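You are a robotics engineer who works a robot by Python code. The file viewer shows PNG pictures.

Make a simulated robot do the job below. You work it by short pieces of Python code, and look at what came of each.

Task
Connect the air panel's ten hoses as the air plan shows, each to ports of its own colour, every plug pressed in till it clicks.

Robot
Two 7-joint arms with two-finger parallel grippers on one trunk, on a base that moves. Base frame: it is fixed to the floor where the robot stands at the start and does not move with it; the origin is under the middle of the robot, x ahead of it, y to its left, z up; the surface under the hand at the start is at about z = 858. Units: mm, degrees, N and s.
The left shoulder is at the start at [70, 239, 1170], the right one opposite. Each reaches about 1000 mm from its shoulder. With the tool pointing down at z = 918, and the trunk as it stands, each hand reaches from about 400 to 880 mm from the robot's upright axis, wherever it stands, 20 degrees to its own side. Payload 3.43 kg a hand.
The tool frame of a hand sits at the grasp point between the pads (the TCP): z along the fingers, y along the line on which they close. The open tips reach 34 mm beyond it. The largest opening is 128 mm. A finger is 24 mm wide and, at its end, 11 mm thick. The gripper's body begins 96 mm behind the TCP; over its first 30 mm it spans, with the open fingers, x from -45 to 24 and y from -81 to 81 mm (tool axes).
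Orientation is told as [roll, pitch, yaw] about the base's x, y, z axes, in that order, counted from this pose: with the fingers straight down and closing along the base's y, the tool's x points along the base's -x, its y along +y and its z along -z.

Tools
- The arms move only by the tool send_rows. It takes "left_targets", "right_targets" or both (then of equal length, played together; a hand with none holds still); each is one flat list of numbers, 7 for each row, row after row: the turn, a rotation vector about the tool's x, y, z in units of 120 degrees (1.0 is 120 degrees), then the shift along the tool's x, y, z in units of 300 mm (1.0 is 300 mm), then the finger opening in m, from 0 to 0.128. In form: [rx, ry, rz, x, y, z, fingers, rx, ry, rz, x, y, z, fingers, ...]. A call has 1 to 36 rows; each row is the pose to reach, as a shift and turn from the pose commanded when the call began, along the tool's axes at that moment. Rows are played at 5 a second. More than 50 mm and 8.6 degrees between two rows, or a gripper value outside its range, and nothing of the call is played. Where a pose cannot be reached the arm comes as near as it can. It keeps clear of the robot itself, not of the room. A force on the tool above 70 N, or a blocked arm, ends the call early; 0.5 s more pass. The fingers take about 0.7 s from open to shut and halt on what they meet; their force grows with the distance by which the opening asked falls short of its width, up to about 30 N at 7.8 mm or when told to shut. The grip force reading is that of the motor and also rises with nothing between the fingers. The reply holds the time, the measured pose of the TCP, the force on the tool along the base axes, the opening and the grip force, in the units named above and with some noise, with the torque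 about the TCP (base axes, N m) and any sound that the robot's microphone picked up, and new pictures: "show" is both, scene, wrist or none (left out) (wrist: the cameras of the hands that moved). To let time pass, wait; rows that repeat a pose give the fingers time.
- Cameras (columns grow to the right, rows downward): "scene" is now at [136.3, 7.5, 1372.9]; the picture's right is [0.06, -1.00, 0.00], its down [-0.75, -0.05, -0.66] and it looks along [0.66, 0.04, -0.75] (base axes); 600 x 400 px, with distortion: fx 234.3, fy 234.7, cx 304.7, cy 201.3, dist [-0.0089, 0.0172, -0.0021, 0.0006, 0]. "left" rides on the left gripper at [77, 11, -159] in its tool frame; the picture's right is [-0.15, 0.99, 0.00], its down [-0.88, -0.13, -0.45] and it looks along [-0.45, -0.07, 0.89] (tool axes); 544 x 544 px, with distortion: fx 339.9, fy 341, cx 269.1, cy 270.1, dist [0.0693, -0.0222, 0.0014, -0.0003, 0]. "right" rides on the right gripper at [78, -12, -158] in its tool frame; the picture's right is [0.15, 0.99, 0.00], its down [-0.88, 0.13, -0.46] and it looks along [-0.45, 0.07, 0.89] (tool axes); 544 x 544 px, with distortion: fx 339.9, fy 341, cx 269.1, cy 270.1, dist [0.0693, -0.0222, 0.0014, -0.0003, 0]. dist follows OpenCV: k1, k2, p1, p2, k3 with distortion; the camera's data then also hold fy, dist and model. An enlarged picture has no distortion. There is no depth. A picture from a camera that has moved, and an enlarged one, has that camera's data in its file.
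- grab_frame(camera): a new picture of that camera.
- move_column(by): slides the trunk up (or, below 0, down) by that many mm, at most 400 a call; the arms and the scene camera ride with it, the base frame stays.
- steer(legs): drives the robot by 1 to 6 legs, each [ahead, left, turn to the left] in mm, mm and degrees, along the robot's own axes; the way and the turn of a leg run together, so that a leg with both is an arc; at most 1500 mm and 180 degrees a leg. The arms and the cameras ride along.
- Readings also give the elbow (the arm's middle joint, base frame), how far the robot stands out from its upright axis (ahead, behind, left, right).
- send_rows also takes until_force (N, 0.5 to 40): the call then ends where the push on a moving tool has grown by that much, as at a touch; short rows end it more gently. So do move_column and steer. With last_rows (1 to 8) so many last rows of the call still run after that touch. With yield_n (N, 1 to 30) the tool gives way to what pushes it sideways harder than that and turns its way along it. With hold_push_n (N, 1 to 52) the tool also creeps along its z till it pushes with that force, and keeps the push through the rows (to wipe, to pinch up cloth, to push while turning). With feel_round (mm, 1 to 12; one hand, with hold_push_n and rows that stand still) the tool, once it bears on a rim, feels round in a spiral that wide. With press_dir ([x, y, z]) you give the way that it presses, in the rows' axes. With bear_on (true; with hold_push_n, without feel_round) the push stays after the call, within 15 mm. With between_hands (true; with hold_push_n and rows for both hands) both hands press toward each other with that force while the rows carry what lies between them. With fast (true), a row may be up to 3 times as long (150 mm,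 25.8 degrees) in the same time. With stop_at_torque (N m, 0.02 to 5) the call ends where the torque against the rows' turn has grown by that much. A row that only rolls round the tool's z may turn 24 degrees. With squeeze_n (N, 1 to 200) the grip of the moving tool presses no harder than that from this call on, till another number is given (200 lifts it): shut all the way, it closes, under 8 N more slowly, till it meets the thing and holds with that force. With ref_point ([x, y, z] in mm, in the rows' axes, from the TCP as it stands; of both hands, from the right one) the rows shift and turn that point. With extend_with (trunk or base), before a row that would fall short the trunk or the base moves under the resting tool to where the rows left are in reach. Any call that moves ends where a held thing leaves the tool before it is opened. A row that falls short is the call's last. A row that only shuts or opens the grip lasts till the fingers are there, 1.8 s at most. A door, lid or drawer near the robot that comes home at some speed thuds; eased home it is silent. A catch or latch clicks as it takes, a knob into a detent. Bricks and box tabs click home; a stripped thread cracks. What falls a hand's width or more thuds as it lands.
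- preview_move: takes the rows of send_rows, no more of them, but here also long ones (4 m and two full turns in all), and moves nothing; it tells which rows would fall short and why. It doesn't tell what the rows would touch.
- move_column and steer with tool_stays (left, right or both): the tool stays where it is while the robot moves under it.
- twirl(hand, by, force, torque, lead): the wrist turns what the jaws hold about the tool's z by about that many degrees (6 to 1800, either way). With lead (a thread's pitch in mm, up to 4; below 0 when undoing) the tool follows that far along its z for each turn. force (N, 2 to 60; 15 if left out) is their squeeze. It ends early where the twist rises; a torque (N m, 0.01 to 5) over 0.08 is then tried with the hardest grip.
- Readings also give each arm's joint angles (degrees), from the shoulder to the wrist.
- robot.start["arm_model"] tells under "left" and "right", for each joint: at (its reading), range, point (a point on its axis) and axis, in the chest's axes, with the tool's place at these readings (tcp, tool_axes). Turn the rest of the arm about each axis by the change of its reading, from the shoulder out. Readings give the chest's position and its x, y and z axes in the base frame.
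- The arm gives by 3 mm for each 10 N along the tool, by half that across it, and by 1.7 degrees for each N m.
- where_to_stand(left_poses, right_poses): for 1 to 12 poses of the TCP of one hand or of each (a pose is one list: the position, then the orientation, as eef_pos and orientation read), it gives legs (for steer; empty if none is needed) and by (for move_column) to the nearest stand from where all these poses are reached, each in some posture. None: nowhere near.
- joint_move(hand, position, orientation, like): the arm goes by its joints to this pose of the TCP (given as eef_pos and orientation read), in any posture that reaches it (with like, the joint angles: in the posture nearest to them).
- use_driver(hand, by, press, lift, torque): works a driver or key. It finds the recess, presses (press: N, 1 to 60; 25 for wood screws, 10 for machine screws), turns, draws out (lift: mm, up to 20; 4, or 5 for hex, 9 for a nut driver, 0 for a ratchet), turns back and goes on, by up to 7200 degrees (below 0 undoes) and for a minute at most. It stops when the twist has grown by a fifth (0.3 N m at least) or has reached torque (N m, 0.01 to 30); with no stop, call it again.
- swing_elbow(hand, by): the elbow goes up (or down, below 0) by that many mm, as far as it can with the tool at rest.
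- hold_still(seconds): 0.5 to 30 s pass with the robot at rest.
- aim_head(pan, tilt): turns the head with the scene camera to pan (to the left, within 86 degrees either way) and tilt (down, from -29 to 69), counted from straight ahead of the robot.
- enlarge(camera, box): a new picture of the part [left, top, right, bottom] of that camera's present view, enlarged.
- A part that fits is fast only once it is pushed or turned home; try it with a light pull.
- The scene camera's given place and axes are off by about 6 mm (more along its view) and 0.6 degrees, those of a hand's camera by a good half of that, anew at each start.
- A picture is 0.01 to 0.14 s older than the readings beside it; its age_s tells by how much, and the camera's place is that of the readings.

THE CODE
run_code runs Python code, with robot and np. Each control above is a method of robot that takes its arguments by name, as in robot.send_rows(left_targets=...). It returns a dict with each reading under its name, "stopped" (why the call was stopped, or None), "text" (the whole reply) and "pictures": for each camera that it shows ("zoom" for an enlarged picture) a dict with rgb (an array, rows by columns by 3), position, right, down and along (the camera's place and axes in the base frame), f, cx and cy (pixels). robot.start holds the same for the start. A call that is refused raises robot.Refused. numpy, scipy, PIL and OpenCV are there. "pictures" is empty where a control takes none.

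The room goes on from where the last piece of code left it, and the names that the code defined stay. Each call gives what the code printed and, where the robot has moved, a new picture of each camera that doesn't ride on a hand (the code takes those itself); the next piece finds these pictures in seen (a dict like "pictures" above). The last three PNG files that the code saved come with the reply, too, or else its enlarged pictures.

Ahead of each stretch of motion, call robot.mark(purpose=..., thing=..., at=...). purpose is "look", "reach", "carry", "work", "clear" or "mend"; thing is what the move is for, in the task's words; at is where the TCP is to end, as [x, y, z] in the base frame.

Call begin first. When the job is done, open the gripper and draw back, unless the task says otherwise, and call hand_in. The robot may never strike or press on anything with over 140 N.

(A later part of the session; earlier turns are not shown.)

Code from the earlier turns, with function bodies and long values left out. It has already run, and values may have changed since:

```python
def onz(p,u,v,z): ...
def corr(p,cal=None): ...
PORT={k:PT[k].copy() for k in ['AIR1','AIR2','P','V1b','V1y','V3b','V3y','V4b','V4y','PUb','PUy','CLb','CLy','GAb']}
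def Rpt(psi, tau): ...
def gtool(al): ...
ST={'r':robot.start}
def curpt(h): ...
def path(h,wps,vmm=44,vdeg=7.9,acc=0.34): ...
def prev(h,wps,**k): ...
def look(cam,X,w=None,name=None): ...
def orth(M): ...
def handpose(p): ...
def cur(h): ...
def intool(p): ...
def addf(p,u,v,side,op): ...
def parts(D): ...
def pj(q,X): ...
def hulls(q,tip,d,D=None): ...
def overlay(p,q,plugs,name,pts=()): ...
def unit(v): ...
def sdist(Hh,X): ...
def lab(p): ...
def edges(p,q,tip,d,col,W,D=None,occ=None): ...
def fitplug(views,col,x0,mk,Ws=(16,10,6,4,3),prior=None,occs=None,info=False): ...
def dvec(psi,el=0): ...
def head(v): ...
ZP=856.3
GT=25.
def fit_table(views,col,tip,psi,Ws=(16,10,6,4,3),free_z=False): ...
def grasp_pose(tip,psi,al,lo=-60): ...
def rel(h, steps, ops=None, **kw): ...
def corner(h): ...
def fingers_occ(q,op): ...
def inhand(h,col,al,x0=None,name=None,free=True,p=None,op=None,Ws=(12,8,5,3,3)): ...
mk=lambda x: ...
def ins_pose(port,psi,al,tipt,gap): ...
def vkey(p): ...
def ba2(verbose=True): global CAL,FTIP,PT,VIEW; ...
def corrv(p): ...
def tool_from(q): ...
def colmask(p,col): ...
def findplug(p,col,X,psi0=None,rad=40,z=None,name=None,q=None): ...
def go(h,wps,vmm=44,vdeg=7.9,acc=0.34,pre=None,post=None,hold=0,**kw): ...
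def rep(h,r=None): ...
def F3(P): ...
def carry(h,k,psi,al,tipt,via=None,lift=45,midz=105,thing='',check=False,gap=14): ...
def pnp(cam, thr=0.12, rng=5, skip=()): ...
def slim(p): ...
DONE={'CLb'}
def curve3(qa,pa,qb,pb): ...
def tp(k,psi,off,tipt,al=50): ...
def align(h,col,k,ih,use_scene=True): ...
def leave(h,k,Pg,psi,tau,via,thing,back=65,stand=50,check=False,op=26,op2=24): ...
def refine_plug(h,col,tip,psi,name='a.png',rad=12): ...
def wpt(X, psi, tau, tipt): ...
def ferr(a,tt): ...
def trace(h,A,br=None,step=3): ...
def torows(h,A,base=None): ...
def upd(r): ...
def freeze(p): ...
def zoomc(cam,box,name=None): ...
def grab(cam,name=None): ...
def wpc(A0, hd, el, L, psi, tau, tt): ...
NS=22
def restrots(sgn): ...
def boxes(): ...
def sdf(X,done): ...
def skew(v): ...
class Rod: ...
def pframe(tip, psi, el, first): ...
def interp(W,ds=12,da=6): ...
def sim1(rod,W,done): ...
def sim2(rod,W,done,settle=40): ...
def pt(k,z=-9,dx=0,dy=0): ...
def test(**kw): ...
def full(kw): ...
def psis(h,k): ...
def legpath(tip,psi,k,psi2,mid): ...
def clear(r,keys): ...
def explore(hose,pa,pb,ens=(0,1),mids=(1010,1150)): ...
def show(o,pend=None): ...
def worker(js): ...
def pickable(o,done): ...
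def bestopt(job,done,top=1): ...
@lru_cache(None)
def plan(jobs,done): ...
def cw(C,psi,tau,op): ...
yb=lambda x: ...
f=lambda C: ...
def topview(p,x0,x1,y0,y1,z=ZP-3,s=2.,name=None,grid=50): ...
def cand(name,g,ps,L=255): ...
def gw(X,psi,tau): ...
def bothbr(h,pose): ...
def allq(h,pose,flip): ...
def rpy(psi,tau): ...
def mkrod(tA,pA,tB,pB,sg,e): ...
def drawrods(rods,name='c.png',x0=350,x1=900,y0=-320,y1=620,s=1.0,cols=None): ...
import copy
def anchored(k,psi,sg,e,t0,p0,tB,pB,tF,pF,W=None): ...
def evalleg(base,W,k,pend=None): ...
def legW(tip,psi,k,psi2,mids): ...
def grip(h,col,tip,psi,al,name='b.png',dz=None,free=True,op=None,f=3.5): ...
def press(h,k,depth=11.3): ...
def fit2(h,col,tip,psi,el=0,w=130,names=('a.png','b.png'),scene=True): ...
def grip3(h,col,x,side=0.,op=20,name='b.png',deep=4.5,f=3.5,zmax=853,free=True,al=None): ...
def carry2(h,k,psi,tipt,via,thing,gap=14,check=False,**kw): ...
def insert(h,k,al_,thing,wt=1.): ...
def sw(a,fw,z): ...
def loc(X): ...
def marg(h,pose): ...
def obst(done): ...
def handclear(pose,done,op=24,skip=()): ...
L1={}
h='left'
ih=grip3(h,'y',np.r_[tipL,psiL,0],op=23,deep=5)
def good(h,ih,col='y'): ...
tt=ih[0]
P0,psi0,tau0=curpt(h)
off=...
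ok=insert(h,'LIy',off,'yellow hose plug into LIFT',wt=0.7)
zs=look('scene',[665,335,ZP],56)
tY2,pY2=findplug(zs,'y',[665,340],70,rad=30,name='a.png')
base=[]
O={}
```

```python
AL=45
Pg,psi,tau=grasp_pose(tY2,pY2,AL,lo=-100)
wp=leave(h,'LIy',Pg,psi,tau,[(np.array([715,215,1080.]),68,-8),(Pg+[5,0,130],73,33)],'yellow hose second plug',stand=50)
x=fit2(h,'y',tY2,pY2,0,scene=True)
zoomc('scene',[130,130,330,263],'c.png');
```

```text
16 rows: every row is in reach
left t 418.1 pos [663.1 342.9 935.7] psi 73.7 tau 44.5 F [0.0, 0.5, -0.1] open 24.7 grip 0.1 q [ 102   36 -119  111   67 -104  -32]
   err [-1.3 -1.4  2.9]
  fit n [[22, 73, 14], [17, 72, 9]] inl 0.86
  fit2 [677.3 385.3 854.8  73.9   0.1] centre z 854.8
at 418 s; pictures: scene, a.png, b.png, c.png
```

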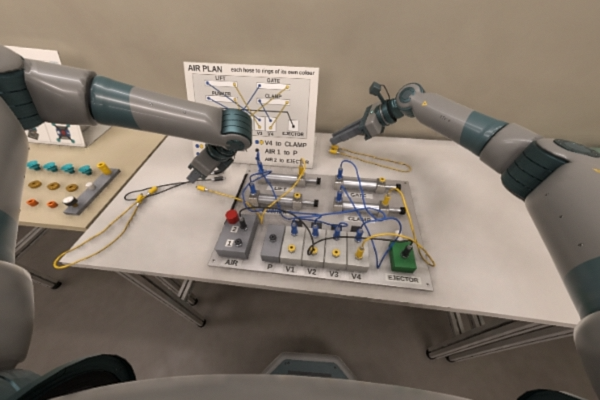

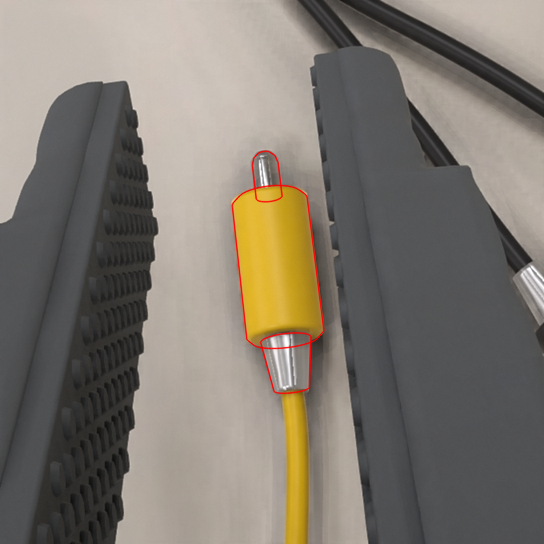

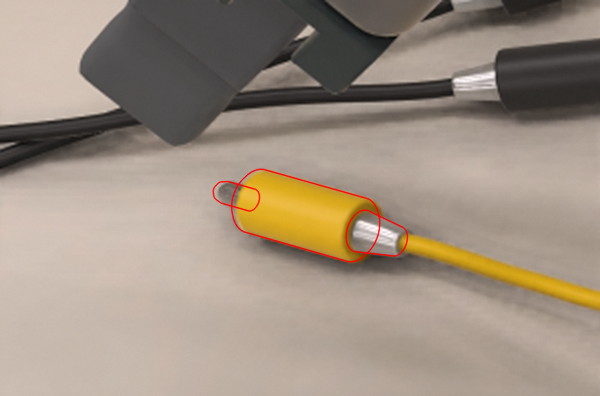

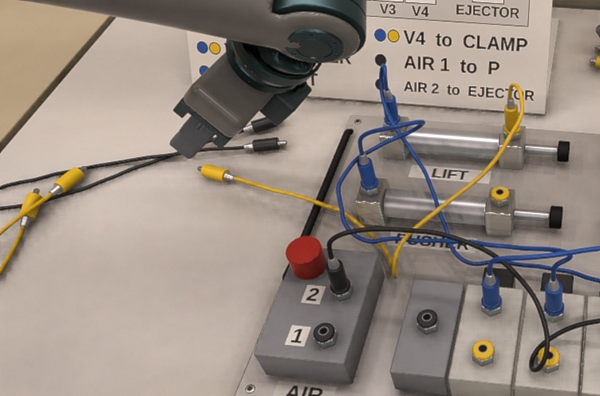

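```python
tip2,psi2,el=refine_plug(h,'y',tY2,pY2)
ih=grip3(h,'y',np.r_[tip2-1.0*dvec(psi2),psi2,0],op=22,deep=5)
ok=ih is not None and good(h,ih,'y'); print(ok)
def carry3(h,k,psi,tipt,via,thing,app=(0,0),gap=14,check=False,**kw):
    Pi=ins_pose(PORT[k],psi,AL,tipt,gap); a=np.r_[app,0]
    wp=via+[(Pi[0]+[0,0,55]+a,psi+np.clip((via[-1][1]-psi)*.05,-3,3),Pi[2]+3),(Pi[0]+[0,0,10]+a*.9,psi,Pi[2]),Pi]
    r=prev(h,wp)
    if check or 'every row is in reach' not in r['text']: return False
    robot.mark(purpose='carry',thing=thing,at=F3(Pi[0]))
    r=go(h,wp,hold=1,**kw); return not r['stopped']
if ok:
    tt=ih[0]; P0,psi0,tau0=curpt(h)
    via=[(P0+[-4,5,35],psi0,tau0-5),wpt([615,385,935],82,22,tt),wpt([535,320,1010],88,8,tt),wpt([490,150,1130],86,-15,tt),wpt([440,-25,1050],83,-36,tt)]
    carry3(h,'V3y',82,tt,via,'yellow hose plug to V3',app=(-14,0),check=True)
    A=path(h,via); print([handclear((a[:3],a[3],a[4]),DONE,op=12.5) for a in A[::2]])
```

```text
fit n [[23, 73, 14]] inl 1.00
  plug tip [677.2 384.9 856.3] psi 74.0 score 371
  refined [677.2 385.   74.1] z 856.2 free fit z 854.8 el 1.7
left t 421.1 pos [667.4 344.4 882. ] psi 74.2 tau 45.2 F [-0.2, 0.4, 2.1] open 21.9 grip 0.1 q [  97   34 -121  108   64 -101  -30]
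   ["stopped in row 6 (left hand): the force on the tool changed by as much as was asked; the commanded pose now lies on the row's line, as far along as the tool got"]
   err [ 1.8 -0.1  4.3]
corner [671.6 359.5 849.6]
left t 421.7 pos [667.5 344.3 882.1] psi 74.2 tau 45.1 F [0.2, -0.2, 1.0] open 12.6 grip 30.0 q [  97   34 -121  108   64 -101  -30]
  fit n [[15, 9, 8]] inl 0.97
  in hand: along 0.78 side -0.19 up -1.57 yaw 0.04 pitch 0.07 tip [ 9.37 -0.19 49.1 ]
False
at 422 s; pictures: scene, a.png, b.png
```

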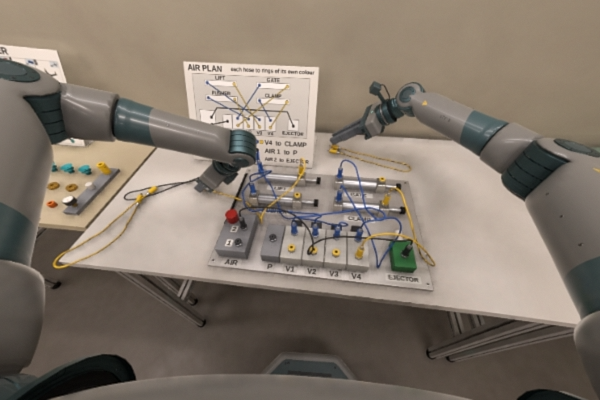

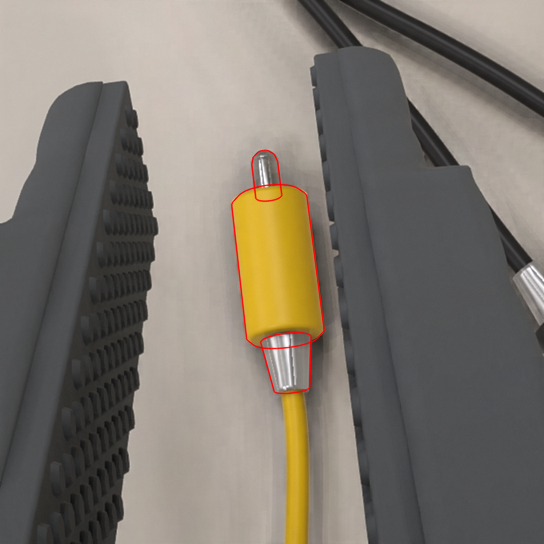

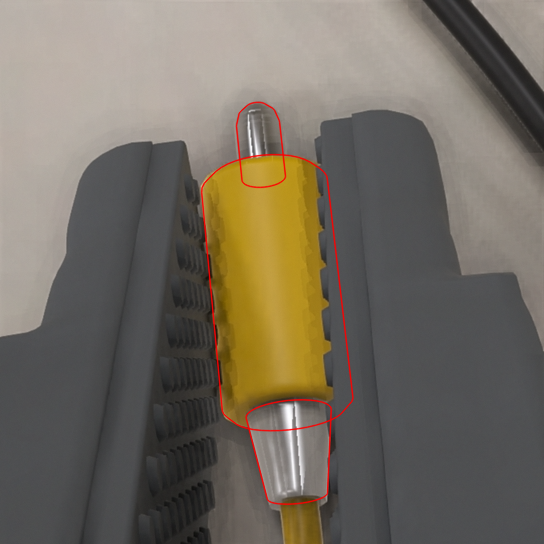

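```python
tt=ih[0]; P0,psi0,tau0=curpt(h)
via=[(P0+[-4,5,35],psi0,tau0-5),wpt([615,385,935],82,22,tt),wpt([535,320,1010],88,8,tt),wpt([490,150,1130],86,-15,tt),wpt([440,-25,1050],83,-36,tt)]
A=path(h,via); cl=[handclear((a[:3],a[3],a[4]),DONE,op=12.5) for a in A[::2]]; print(cl)
if min(c[0] for c in cl[1:])>20:
    ok=carry3(h,'V3y',82,tt,via,'yellow hose plug to V3',app=(-14,0))
    if ok: off=align(h,'y','V3y',ih)
    zoomc('scene',[200,130,450,296],'c.png')
```

```text
[(35, 'LIb'), (96, 'LIb'), (141, 'knob'), (123, 'knob'), (145, 'AIR2'), (184, 'AIR2'), (206, 'AIR2'), (177, 'V1b'), (138, 'V2b')]
21 rows: every row is in reach
left t 426.4 pos [451.  -21.3 955.6] psi 82.0 tau -45.2 F [0.1, -0.1, 0.2] open 12.6 grip 30.4 q [  88   38 -100  136   81  -38    0]
   err [-0.9 -2.  -0.6]
  pnp left 3 ['V1y', 'V3y', 'V2y'] [-1.33 -0.07 -0.9  -0.   -0.01 -0.01] worst 1.3
  pnp scene 3  [ 0.01  0.01  0.19  0.   -0.   -0.01] worst 0.3
  fit n [[21, 7, 4], [0, 33, 1]] inl 0.89
  offset: model [-1.87  0.12 14.13] [-0.01 -0.11]  fit [-1.39  1.09 14.46] [ 0.07 -0.11] along view 1.09
at 426 s; pictures: scene, a.png, b.png, c.png
```

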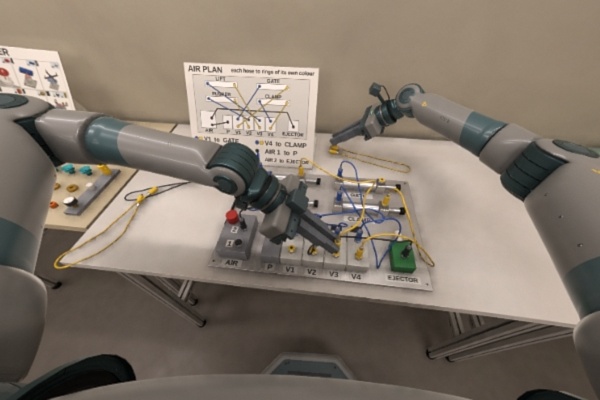

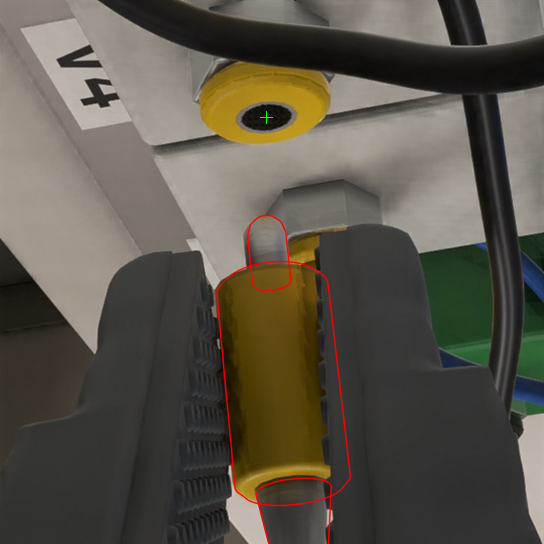

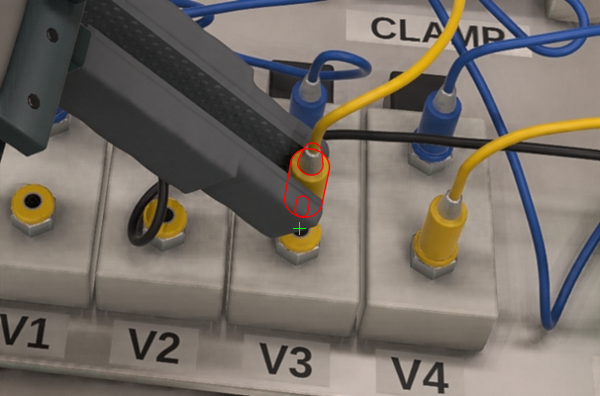

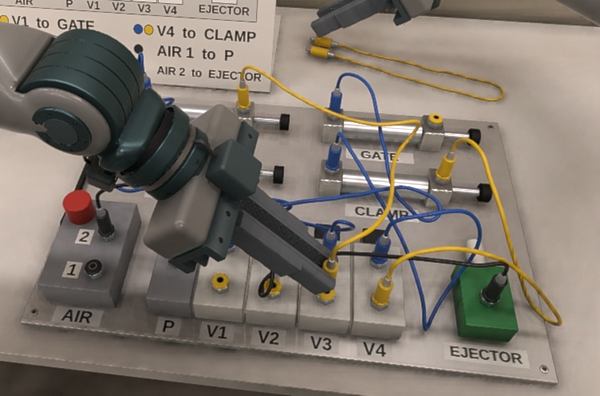

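```python
off=(off[0]*.6+off[2]*.4,off[1],off[2])
ok=insert(h,'V3y',off,'yellow hose plug into V3'); print(ok,DONE)
look('scene',PORT['V3y']+[0,15,15],60,'b.png');
```

```text
left t 428.4 pos [452.  -20.8 938.1] psi 81.9 tau -45.6 F [-1.4, 0.8, 6.0] open 12.7 grip 30.1 q [  86   38 -101  134   79  -37   -2]
   depth 3.0
left t 430.2 pos [452.1 -20.3 932.5] psi 81.8 tau -46.2 F [-1.9, -0.7, 17.1] open 12.7 grip 30.0 q [  85   39 -101  134   78  -36   -2]
   ['heard: snap']
left t 431.0 pos [453.3 -20.3 931.4] psi 82.1 tau -45.4 F [-2.4, -2.8, -0.2] open 12.6 grip 29.7 q [  86   38 -101  134   79  -37   -1]
left t 431.7 pos [451.1 -20.2 932.4] psi 81.9 tau -45.2 F [-3.7, -5.8, -3.3] open 12.6 grip 30.1 q [  86   38 -101  134   79  -37   -2]
True {'V1b', 'V3y', 'V3b', 'AIR2', 'EJ', 'PUb', 'CLy', 'GAb', 'V4y', 'LIb', 'CLb', 'V4b', 'V2b', 'LIy'}
at 432 s; pictures: scene, c.png, b.png
```

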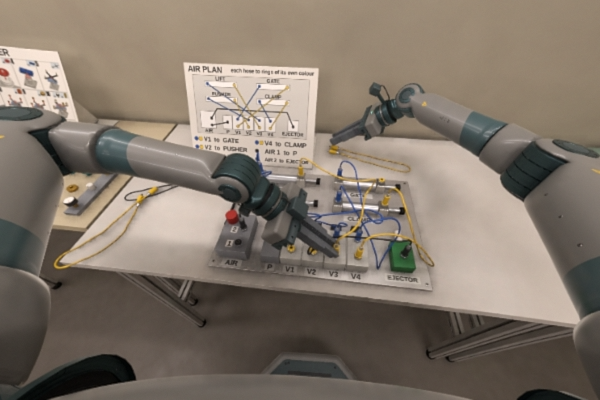

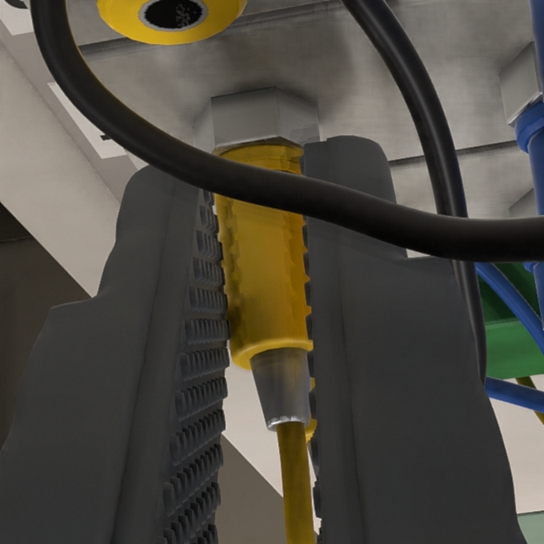

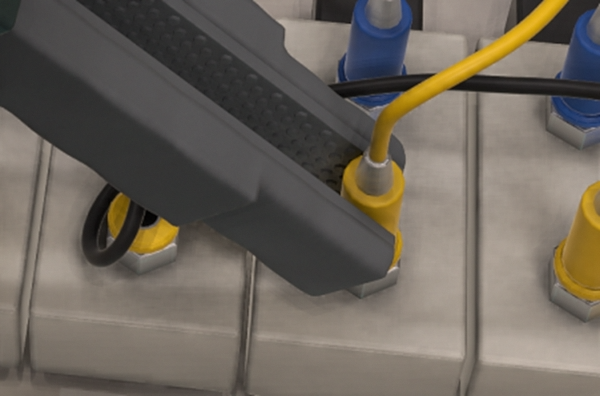

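```python
zs=look('scene',[640,520,ZP],50,'a.png')
z=zoomc('scene',[30,150,230,283]); im=topview(z,350,800,280,680,s=2,name='b.png')
look(h,PORT['V2y']+[5,0,15],260,'c.png');
```

```text
at 432 s; pictures: a.png, b.png, c.png
```

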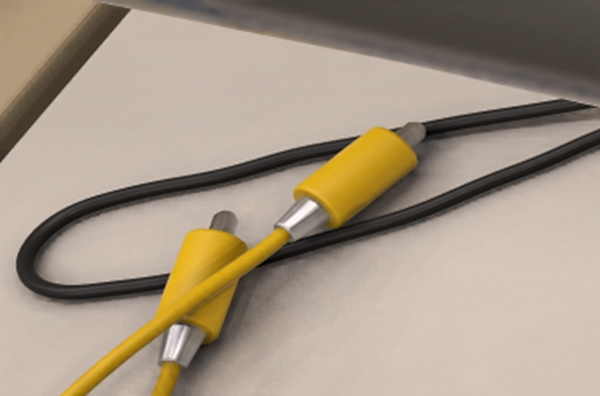

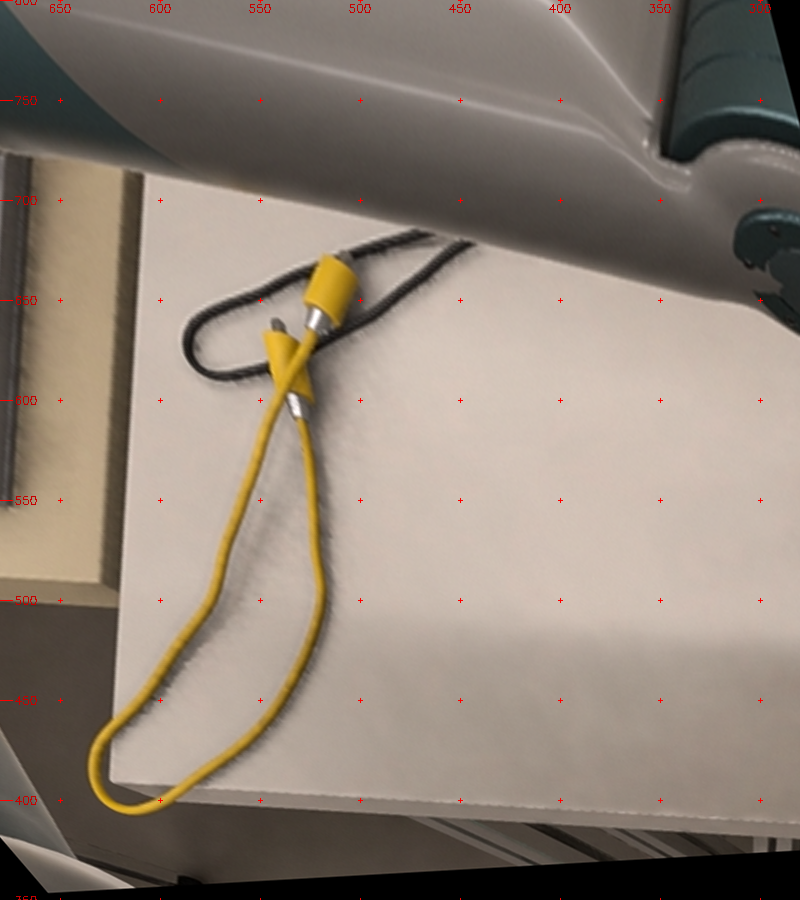

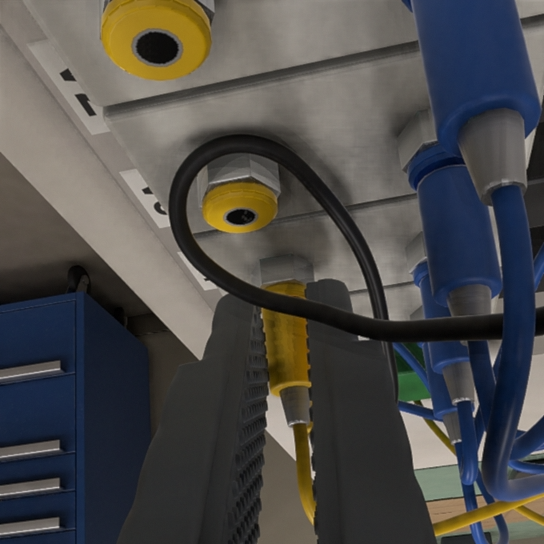

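```python
AL=50
qs=corr(zs); a=onz(qs,422,127,856); b=onz(qs,287,233,863); c=onz(qs,226,213,856); d=onz(qs,172,366,860); print(a,b,head(a-b),c,d,head(c-d))
xY3=fitplug([(zs,qs)],'y',np.r_[a,head(a-b),-8],lambda x:(x[:3],dvec(x[3],x[4])),Ws=(14,9,6,4,3),prior=lambda x:np.array([(x[2]-855)*5])); print(xY3)
tY3,pY3=np.r_[xY3[:2],ZP],xY3[3]; tY4,pY4=np.r_[c[:2],ZP],head(c-d)
R0s={e:mkrod(tY3,pY3,tY4,pY4,1,e) for e in (0,1,2)}; L1={}
for nm,mids in {'lo':[[660,330,980,-15,-25],[635,170,1020,10,-60]],'front':[[630,340,960,-15,-20],[590,170,1015,10,-60]]}.items():
    for ps in (10,40,70):
        rs=[]
        for e in (0,1,2):
            r=copy.deepcopy(R0s[e]); sim1(r,legW(tY3,pY3,'PUy',ps,mids)+[pt('PUy')+[ps,-90]],DONE|{'PUy'}); rs.append(r)
        L1[nm,ps]=rs; fr=[(r.x[-1]+9*r.R[-1][:,0],head(r.R[-1][:,0])) for r in rs]
        print(nm,ps,[(np.round(a).astype(int).tolist(),round(b),handclear(grasp_pose(np.r_[a[:2],ZP],b,AL),DONE|{'PUy'})[0]) for a,b in fr],[np.round(r.x[NS//2]).astype(int).tolist() for r in rs])
drawrods(L1['lo',10]+L1['lo',70],'a.png')
```

```text
[670.4 502.6 856. ] [625.9 512.9 863. ] -13.093862072228074 [637.7 538.9 856. ] [584.5 522.3 860. ] 17.32750648210302
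[672.2 504.1 855.  -16.8  -5.8]
lo 10 [([638, 426, 852], 70, 29), ([614, 377, 846], 61, 7), ([632, 463, 854], 75, 53)] [[487, 238, 925], [434, 180, 928], [487, 236, 889]]
lo 40 [([632, 413, 850], 71, 20), ([597, 358, 845], 61, -6), ([632, 462, 854], 76, 52)] [[467, 210, 910], [422, 152, 918], [488, 236, 889]]
lo 70 [([624, 405, 851], 78, 17), ([572, 329, 844], 65, -7), ([635, 461, 854], 75, 52)] [[454, 203, 898], [420, 105, 900], [489, 236, 890]]
front 10 [([604, 417, 851], 70, 25), ([568, 359, 845], 69, -5), ([604, 455, 854], 74, 49)] [[460, 215, 933], [419, 137, 912], [470, 233, 918]]
front 40 [([582, 400, 849], 79, 10), ([559, 337, 844], 70, -9), ([606, 455, 854], 74, 48)] [[444, 192, 915], [414, 111, 902], [471, 235, 916]]
front 70 [([566, 400, 845], 76, 8), ([540, 314, 843], 78, -15), ([607, 452, 854], 72, 47)] [[430, 154, 882], [425, 77, 894], [472, 234, 919]]
at 432 s; pictures: a.png
```

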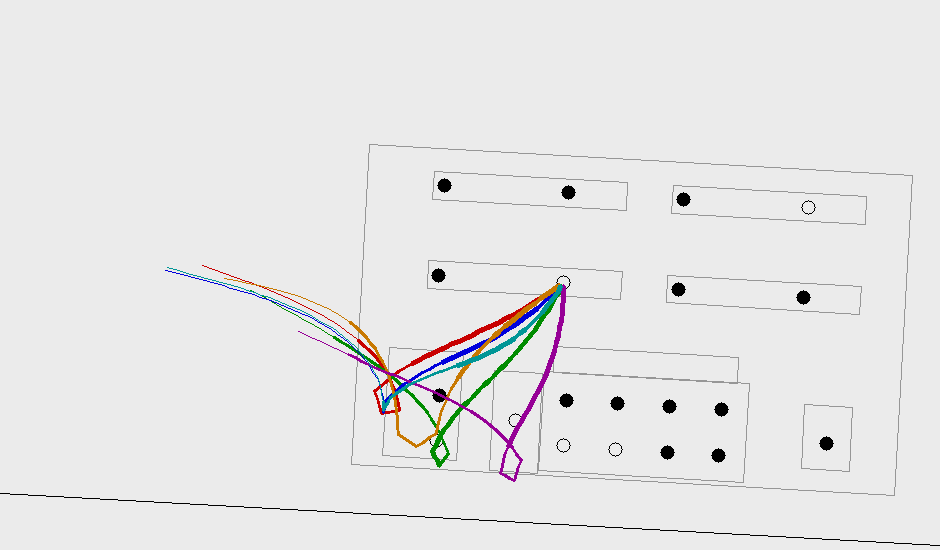

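```python
for nm,mids in {'rear':[[710,330,975,-15,-25],[690,170,1030,0,-55]],'rear2':[[700,330,950,-30,-15],[670,190,1020,-15,-45]]}.items():
    for ps in (-5,20):
        rs=[]
        for e in (0,1,2):
            r=copy.deepcopy(R0s[e]); sim1(r,legW(tY3,pY3,'PUy',ps,mids)+[pt('PUy')+[ps,-90]],DONE|{'PUy'}); rs.append(r)
        L1[nm,ps]=rs; fr=[(r.x[-1]+9*r.R[-1][:,0],head(r.R[-1][:,0])) for r in rs]
        print(nm,ps,[(np.round(a).astype(int).tolist(),round(b),handclear(grasp_pose(np.r_[a[:2],ZP],b,AL),DONE|{'PUy'})[0]) for a,b in fr],[np.round(r.x[NS//2]).astype(int).tolist() for r in rs])
DONE.add('PUy'); O={}
for key in (('lo',10),('rear',20),('lo',70)):
    base=L1[key]; ft=np.mean([r.x[-1]+9*r.R[-1][:,0] for r in base],0); ft[2]=ZP
    for nm,mids in {'lo':[[580,370,960,78,-25],[490,170,1060,80,-60]],'hi':[[600,370,990,78,-25],[540,200,1200,80,-50],[455,20,1060,80,-80]],'rear':[[650,350,1020,78,-25],[640,130,1200,80,-50],[500,0,1090,80,-80]]}.items():
        print(key,nm,end=' '); O[key,nm]=evalleg(base,legW(ft,72,'V2y',80,mids),'V2y')
DONE.discard('PUy')
drawrods(O[('lo',10),'lo']+O[('lo',10),'hi'],'a.png'); drawrods(O[('lo',10),'rear']+O[('lo',70),'rear'],'b.png')
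```

```text
rear -5 [([677, 428, 852], 68, 36), ([660, 388, 850], 54, 16), ([659, 462, 854], 74, 55)] [[503, 247, 897], [461, 220, 933], [506, 241, 885]]
rear 20 [([672, 415, 852], 65, 26), ([653, 368, 848], 50, 10), ([658, 459, 854], 83, 56)] [[502, 247, 918], [447, 204, 937], [523, 239, 866]]
rear2 -5 [([675, 429, 852], 68, 36), ([645, 377, 848], 54, 12), ([660, 462, 854], 74, 56)] [[502, 246, 897], [448, 202, 933], [510, 239, 870]]
rear2 20 [([679, 430, 852], 68, 38), ([634, 365, 847], 53, 7), ([661, 458, 854], 73, 53)] [[511, 250, 898], [437, 188, 933], [505, 243, 888]]
('lo', 10) lo own 99 [(52, 'V1y'), (91, 'GAy'), (104, 'P'), (179, 'AIR1')] top [980, 985, 1002] hp [[603, -138, 894], [598, -149, 927], [499, -89, 889]]
('lo', 10) hi own 146 [(52, 'V1y'), (91, 'GAy'), (104, 'P'), (179, 'AIR1')] top [980, 986, 975] hp [[603, -138, 894], [599, -150, 930], [591, -144, 887]]
('lo', 10) rear own 100 [(52, 'V1y'), (102, 'GAy'), (104, 'P'), (179, 'AIR1')] top [976, 981, 975] hp [[591, -138, 887], [593, -144, 922], [591, -140, 887]]
('rear', 20) lo own 42 [(52, 'V1y'), (95, 'GAy'), (104, 'P'), (179, 'AIR1')] top [979, 986, 1004] hp [[600, -138, 892], [599, -149, 931], [449, -66, 889]]
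('rear', 20) hi own 144 [(52, 'V1y'), (95, 'GAy'), (104, 'P'), (179, 'AIR1')] top [979, 987, 973] hp [[600, -138, 892], [600, -150, 933], [590, -132, 879]]
('rear', 20) rear own 96 [(52, 'V1y'), (95, 'GAy'), (104, 'P'), (179, 'AIR1')] top [979, 982, 994] hp [[600, -138, 892], [593, -145, 925], [502, -116, 889]]
('lo', 70) lo own 45 [(52, 'V1y'), (104, 'P'), (107, 'GAy'), (179, 'AIR1')] top [997, 982, 998] hp [[464, -91, 890], [594, -147, 935], [516, -106, 889]]
('lo', 70) hi own 121 [(52, 'V1y'), (101, 'GAy'), (104, 'P'), (179, 'AIR1')] top [973, 983, 976] hp [[572, -122, 866], [592, -146, 932], [599, -139, 895]]
('lo', 70) rear own 121 [(52, 'V1y'), (103, 'GAy'), (104, 'P'), (179, 'AIR1')] top [973, 985, 976] hp [[572, -122, 866], [581, -144, 920], [598, -139, 894]]
at 432 s; pictures: a.png, b.png
```

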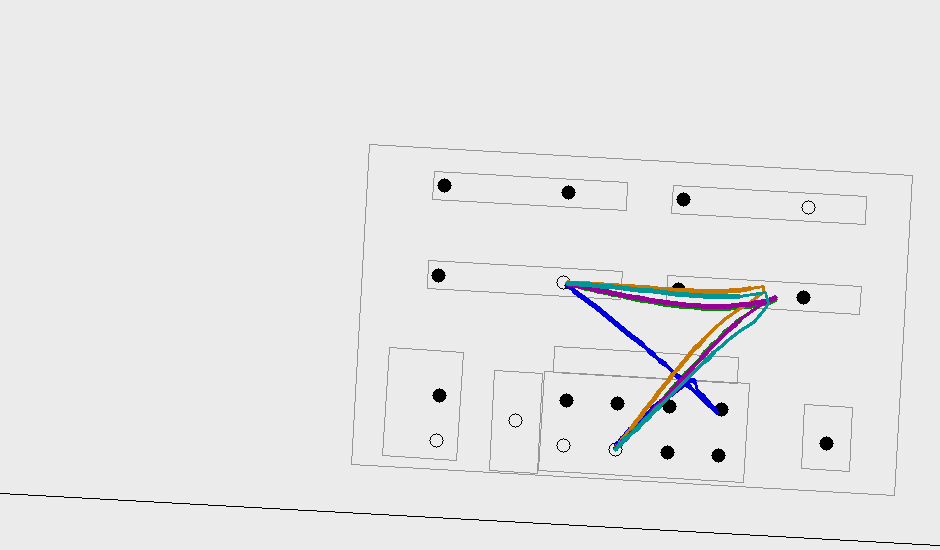

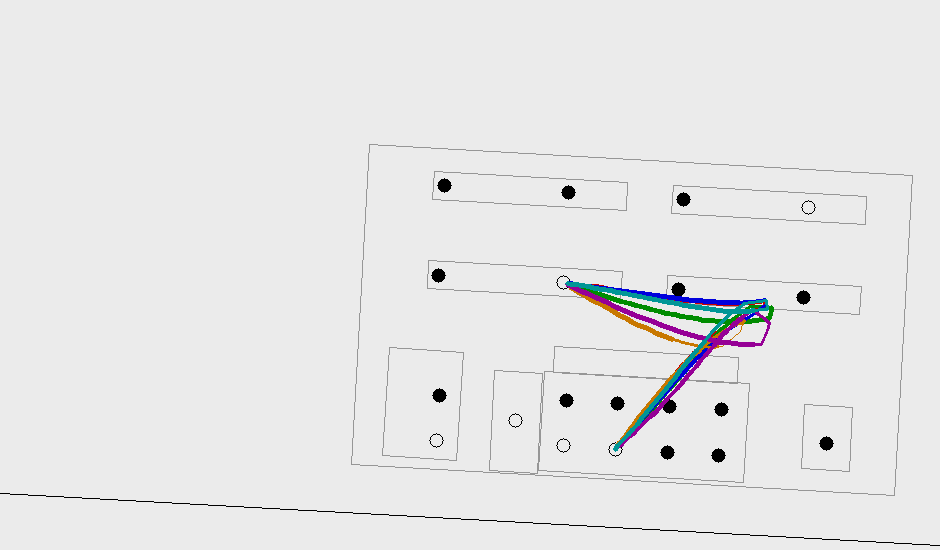

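```python
Pg,psi,tau=grasp_pose(tY3,pY3,AL,lo=-100); tau=tau-5
print(marg(h,(Pg,psi,tau)))
wp=leave(h,'V3y',Pg,psi,tau,[(np.array([520,200,1075.]),45,-12),(Pg+[-25,-50,130],-8,32)],'yellow hose plug for PUSHER',stand=52,op=20,op2=20)
xY3=fit2(h,'y',xY3[:3],xY3[3],xY3[4],w=150); zoomc('scene',[240,180,380,273],'c.png');
```

```text
32
22 rows: every row is in reach
left t 438.9 pos [630.1 517.3 939. ] psi -16.6 tau 45.5 F [0.0, 0.1, 0.1] open 19.6 grip 0.0 q [  88   91 -101  115   74  -33 -166]
   err [-0.7  0.6  5.7]
  fit n [[16, 55, 15], [23, 73, 15]] inl 0.92
  fit2 [673.3 505.3 853.7 -16.7  -5.6] centre z 855.9
at 439 s; pictures: scene, a.png, b.png, c.png
```

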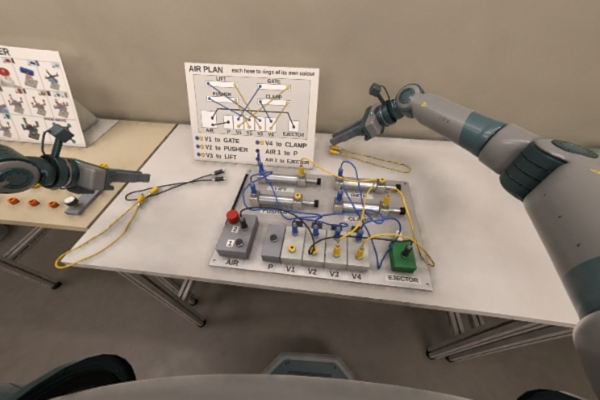

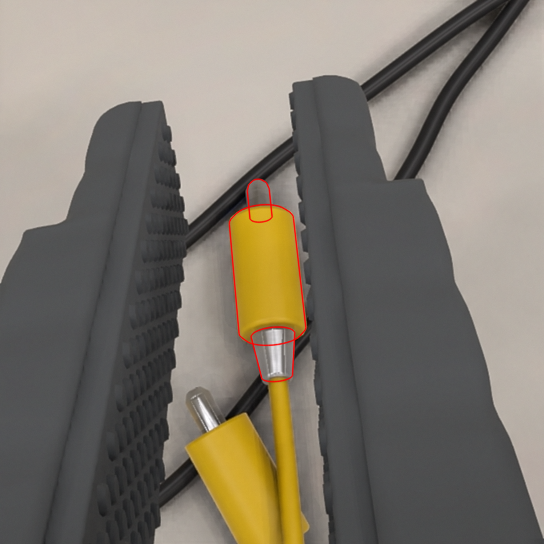

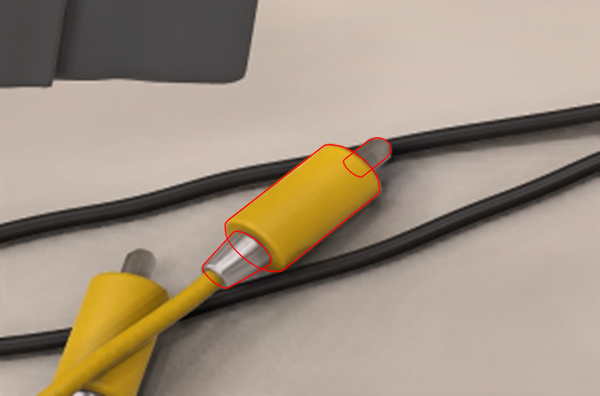

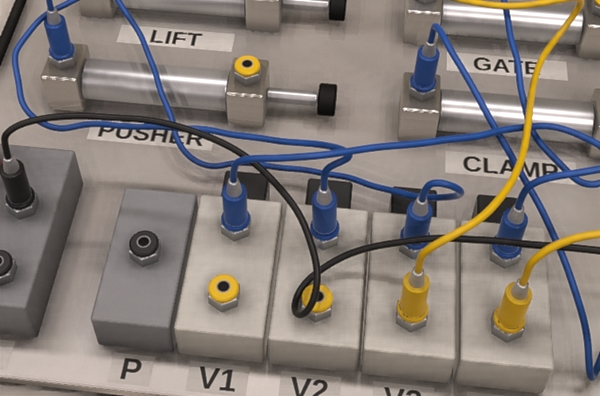

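```python
zh=look(h,xY3[:3]-22*dvec(xY3[3]),150); qh=corr(zh); occ=[fingers_occ(corr(intool(zh)),ST['r'][h+'_opening'])]
x1=fitplug([(zh,qh)],'y',xY3+[0,0,1,0,0],lambda x:(x[:3],dvec(x[3],x[4])),Ws=(6,4,3),occs=occ,prior=lambda x:np.array([(x[2]-855)*20,(x[4]+6)*5])); print(x1)
overlay(zh,qh,[(x1[:3],dvec(*x1[3:]))],'a.png')
M=colmask(zh,'k'); L=lab(zh)[...,0]
def loc(X): V=X-x1[:3]; return np.round([V@dvec(x1[3]),V@dvec(x1[3]-90)],1)
zs=look('scene',xY3[:3]-22*dvec(xY3[3]),40); qs=corr(zs)
xs=fitplug([(zs,qs)],'y',xY3+[0,0,1,0,0],lambda x:(x[:3],dvec(x[3],x[4])),Ws=(6,4,3),prior=lambda x:np.array([(x[2]-855)*20,(x[4]+6)*5])); print(xs)
Ls=lab(zs)[...,0]
for u in range(200,470,30):
    col=Ls[:,u]; m=np.where(col<22)[0]; gs=np.split(m,np.where(np.diff(m)>3)[0]+1)
    print(u,[loc(onz(qs,u,g.mean(),851.5)-xs[:3]+x1[:3]) for g in gs if len(g)>6 and g.mean()>100])
```

```text
[672.7 505.5 855.  -16.6  -6. ]
[672.1 504.  855.  -16.4  -6. ]
200 [array([-22.8, -30.5]), array([-49.2,  -5.2])]
230 [array([-18.9, -26.1]), array([-44.2,  -2.1])]
260 [array([-15.1, -21.7]), array([-39.9,   1.5])]
290 [array([-35.6,   5.3])]
320 [array([-32.1,   9.8])]
350 [array([-28.1,  13.9])]
380 [array([-24.8,  18.8])]
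410 [array([2.3, 2.2]), array([-20.3,  22.4])]
440 [array([6. , 6.9]), array([-15.1,  25.6])]
at 439 s; pictures: a.png
```

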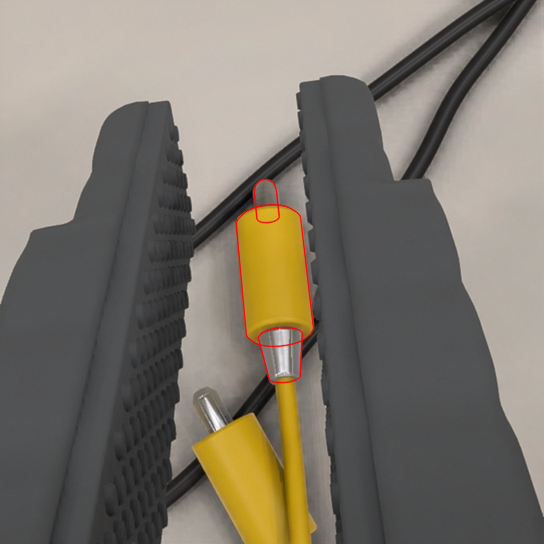

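```python
xg=x1.copy(); xg[:3]+=3.6*dvec(x1[3])
R=Rpt(xg[3],AL+xg[4]); g,d,up=gtool(AL); Pg=xg[:3]-R@(g+GT*d)
r=prev(h,[(Pg+[0,0,-3],xg[3],AL+xg[4])]); print(ST['r']['left_elbow'])
if 'every row' in r['text']:
    ih=grip3(h,'y',xg,op=18,deep=5.5,zmax=852.3)
    if ih: print(good(h,ih,'y'))
    look('scene',xY3[:3]-22*dvec(xY3[3]),40,'a.png')
```

```text
3 rows: every row is in reach
[150.7, 669.3, 1178.3]
left t 442.0 pos [639.6 515.3 885.9] psi -16.7 tau 43.9 F [-0.1, 0.1, 1.6] open 17.5 grip 0.1 q [  82   87 -103  111   70  -28 -163]
   ["stopped in row 6 (left hand): the force on the tool changed by as much as was asked; the commanded pose now lies on the row's line, as far along as the tool got"]
   err [ 2.8 -0.8  7. ]
corner [653.9 510.9 853.1]
STOPPED HIGH
at 442 s; pictures: scene, b.png, a.png
```

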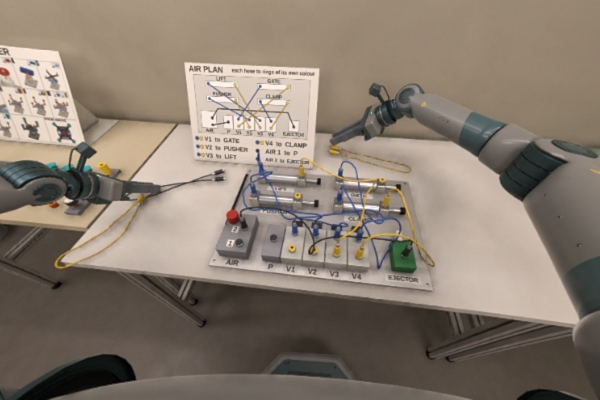

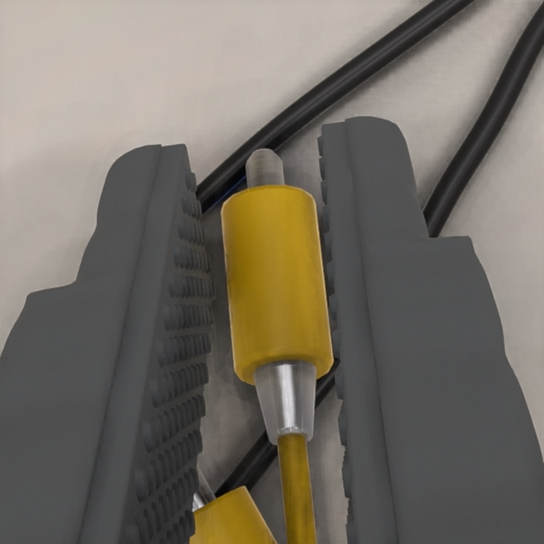

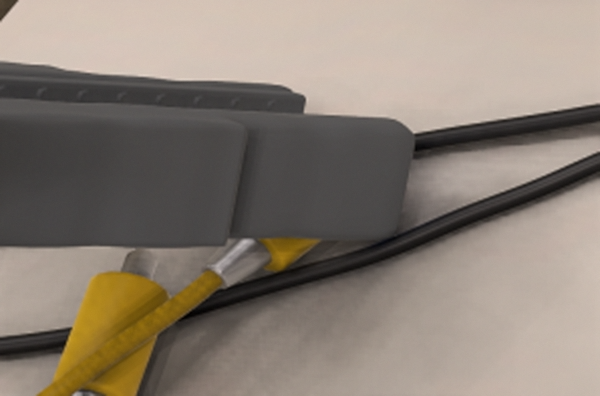

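```python
nl=dvec(x1[3]+90); dd=dvec(x1[3])
r=rel(h,[[0,0,2],np.array([0,0,2])+2*nl,np.array([0,0,1.5])+3.5*nl],ops=[18,15.5,15.5])
r=rel(h,[np.array([0,0,-z])-dd*min(z*.1,.6) for z in (2,4,6,8,9.5)],until_force=4); print(corner(h))
look(h,x1[:3]-22*dd,110,'a.png'); look('scene',xY3[:3]-22*dvec(xY3[3]),40,'b.png');
```

```text
left t 443.2 pos [640.3 520.  888.1] psi -16.7 tau 43.9 F [-0.3, -0.7, 0.1] open 15.8 grip 0.1 q [  83   88 -103  110   72  -28 -166]
left t 444.8 pos [638.5 519.8 883.9] psi -16.6 tau 43.9 F [0.8, 1.3, 1.3] open 15.7 grip 0.0 q [  82   88 -103  110   72  -27 -165]
   ["stopped in row 5 (left hand): the force on the tool changed by as much as was asked; the commanded pose now lies on the row's line, as far along as the tool got"]
[652.8 515.3 851.1]
at 445 s; pictures: scene, a.png, b.png
```

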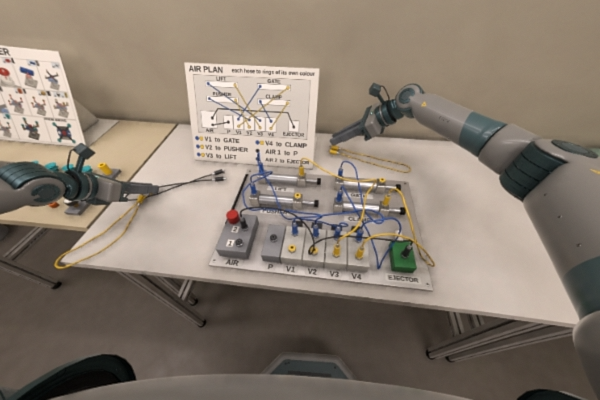

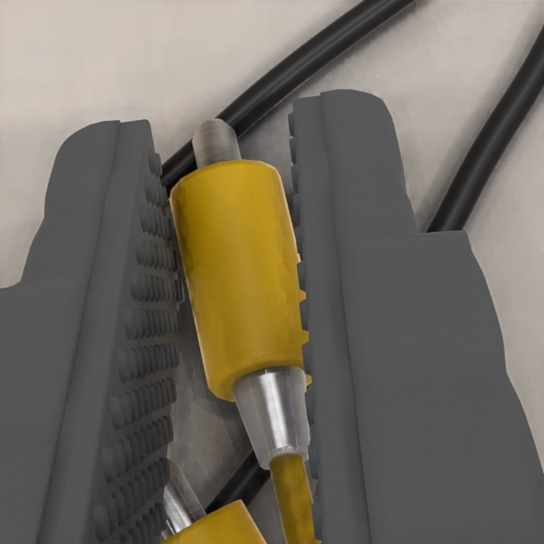

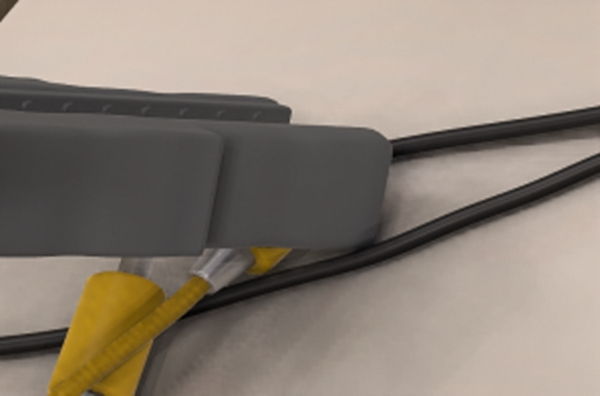

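```python
r=rel(h,[[0,0,0]],ops=[0])
ih=inhand(h,'y',AL,name='b.png'); print(good(h,ih,'y'))
```

```text
left t 445.6 pos [638.6 519.5 883.9] psi -16.6 tau 43.8 F [-0.6, -0.2, 0.7] open 12.8 grip 30.0 q [  82   88 -103  110   71  -27 -165]
  fit n [[18, 10, 7]] inl 0.92
  in hand: along -3.66 side -0.32 up 0.46 yaw 0.21 pitch 3.46 tip [ 6.66 -0.32 46.2 ]
True
at 446 s; pictures: scene, b.png
```

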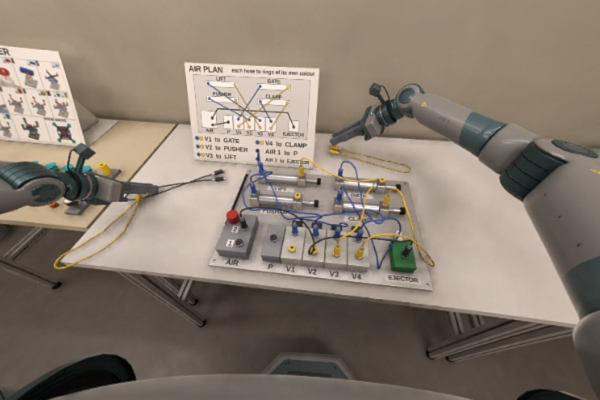

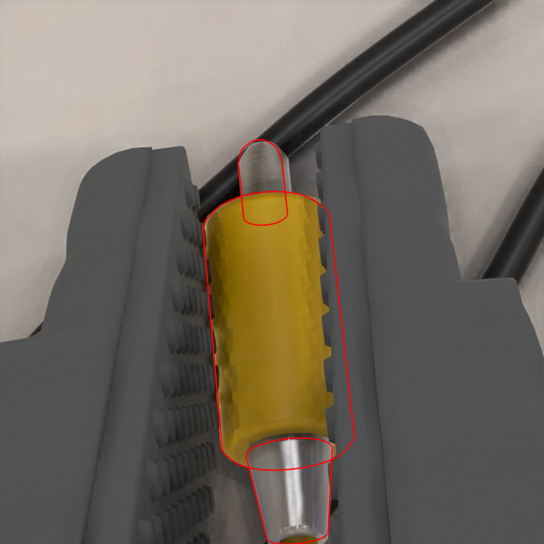

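```python
tt=ih[0]; P0,psi0,tau0=curpt(h)
via=[(P0+[0,0,42],psi0,tau0-4),wpt([700,400,950],-12,28,tt),wpt([705,280,1010],-5,8,tt),wpt([675,150,1040],5,-15,tt)]
A=path(h,via); print([handclear((a[:3],a[3],a[4]),DONE,op=12.5) for a in A[::2]])
ok=carry2(h,'PUy',20,tt,via+[wpt([622,62,990],17,-33,tt)],'yellow hose plug to PUSHER')
if ok: off=align(h,'y','PUy',ih)
zoomc('scene',[100,130,370,309],'c.png');
```

```text
[(239, 'knob'), (229, 'knob'), (184, 'knob'), (156, 'LIb'), (113, 'LIb'), (108, 'LIb'), (116, 'LIb')]
18 rows: every row is in reach
left t 450.5 pos [643.8  64.1 955.4] psi 19.8 tau -39.5 F [0.3, 0.5, 0.2] open 12.7 grip 29.5 q [  87   20  -93   70  126  -99 -108]
   err [ 3.3 -0.5 -1.2]
  pnp left 2 ['P', 'PUy'] [-0.43 -0.6   0.14  0.02  0.   -0.  ] worst 0.6
  pnp scene 5  [ 0.01  0.02  0.17 -0.01  0.    0.  ] worst 0.4
  fit n [[22, 10, 6], [7, 44, 5]] inl 0.82
  offset: model [ 4.53  0.52 12.52] [3.7  1.35]  fit [ 5.48  0.52 12.99] [3.99 1.27] along view 1.02
at 450 s; pictures: scene, a.png, b.png, c.png
```

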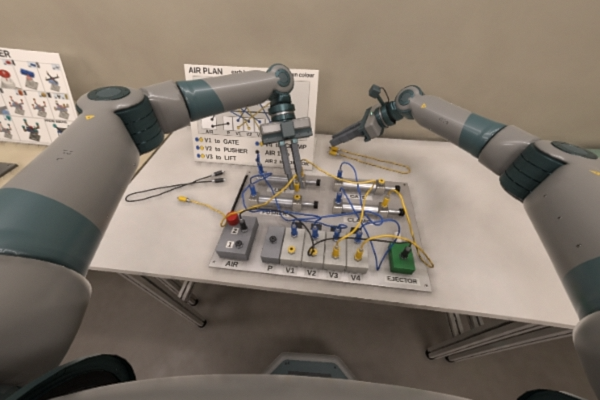

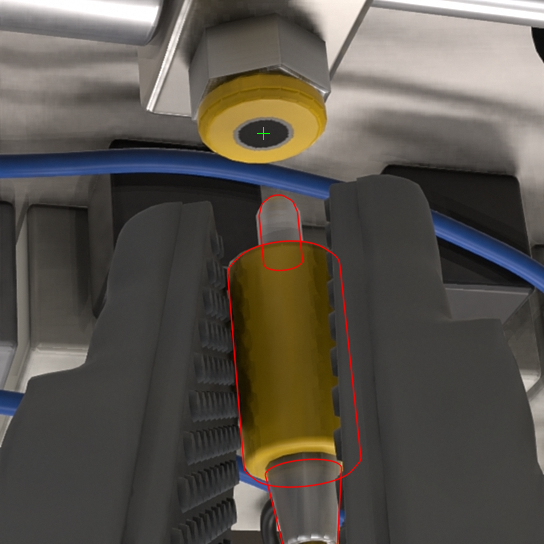

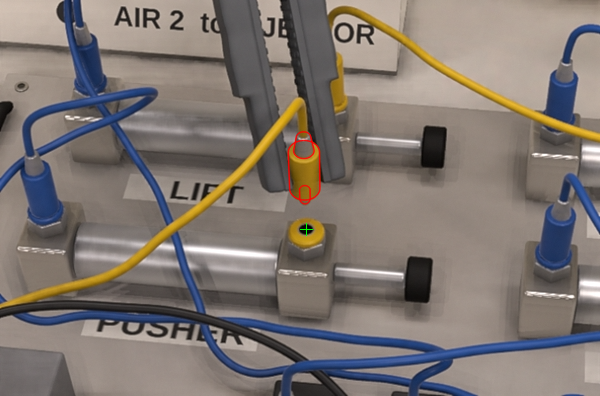

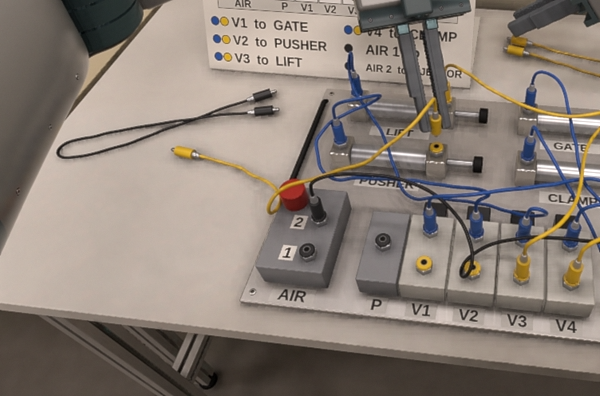

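```python
off=align(h,'y','PUy',ih)
off=((off[0]+off[2])/2,off[1],off[2])
ok=insert(h,'PUy',off,'yellow hose plug into PUSHER',wt=0.85); print(ok,DONE)
zs=look('scene',[620,390,ZP],56); tY4,pY4=findplug(zs,'y',[620,395],75,rad=35,name='a.png')
print(handclear(grasp_pose(tY4,pY4,AL),DONE))
look('scene',[520,230,900],60,'b.png');
```

```text
pnp left 2 ['P', 'PUy'] [-0.43 -0.61  0.14  0.02  0.   -0.  ] worst 0.6
  pnp scene 5  [ 0.01  0.02  0.17 -0.01  0.    0.  ] worst 0.4
  fit n [[22, 10, 6], [8, 44, 5]] inl 0.82
  offset: model [ 4.54  0.52 12.52] [3.7  1.35]  fit [ 5.56  0.58 13.02] [4.17 1.4 ] along view 1.12
left t 452.9 pos [641.8  65.5 936. ] psi 20.1 tau -43.4 F [1.9, -1.9, -0.1] open 12.8 grip 30.1 q [  84   19  -92   67  127 -100 -110]
   ["stopped in row 8 (left hand): the force on the tool changed by as much as was asked; the commanded pose now lies on the row's line, as far along as the tool got"]
   depth 4.8
left t 454.7 pos [641.   66.5 930.8] psi 20.1 tau -43.6 F [6.5, -0.3, 14.2] open 12.8 grip 30.1 q [  84   19  -92   67  127 -100 -110]
NO CLICK
False {'V1b', 'V3y', 'V3b', 'AIR2', 'EJ', 'PUb', 'CLy', 'GAb', 'V4y', 'LIb', 'CLb', 'V4b', 'V2b', 'LIy'}
  fit n [[17, 72, 11]] inl 0.99
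  plug tip [631.7 427.7 856.3] psi 77.3 score 360
(32, 'PUb')
at 455 s; pictures: scene, c.png, a.png, b.png
```

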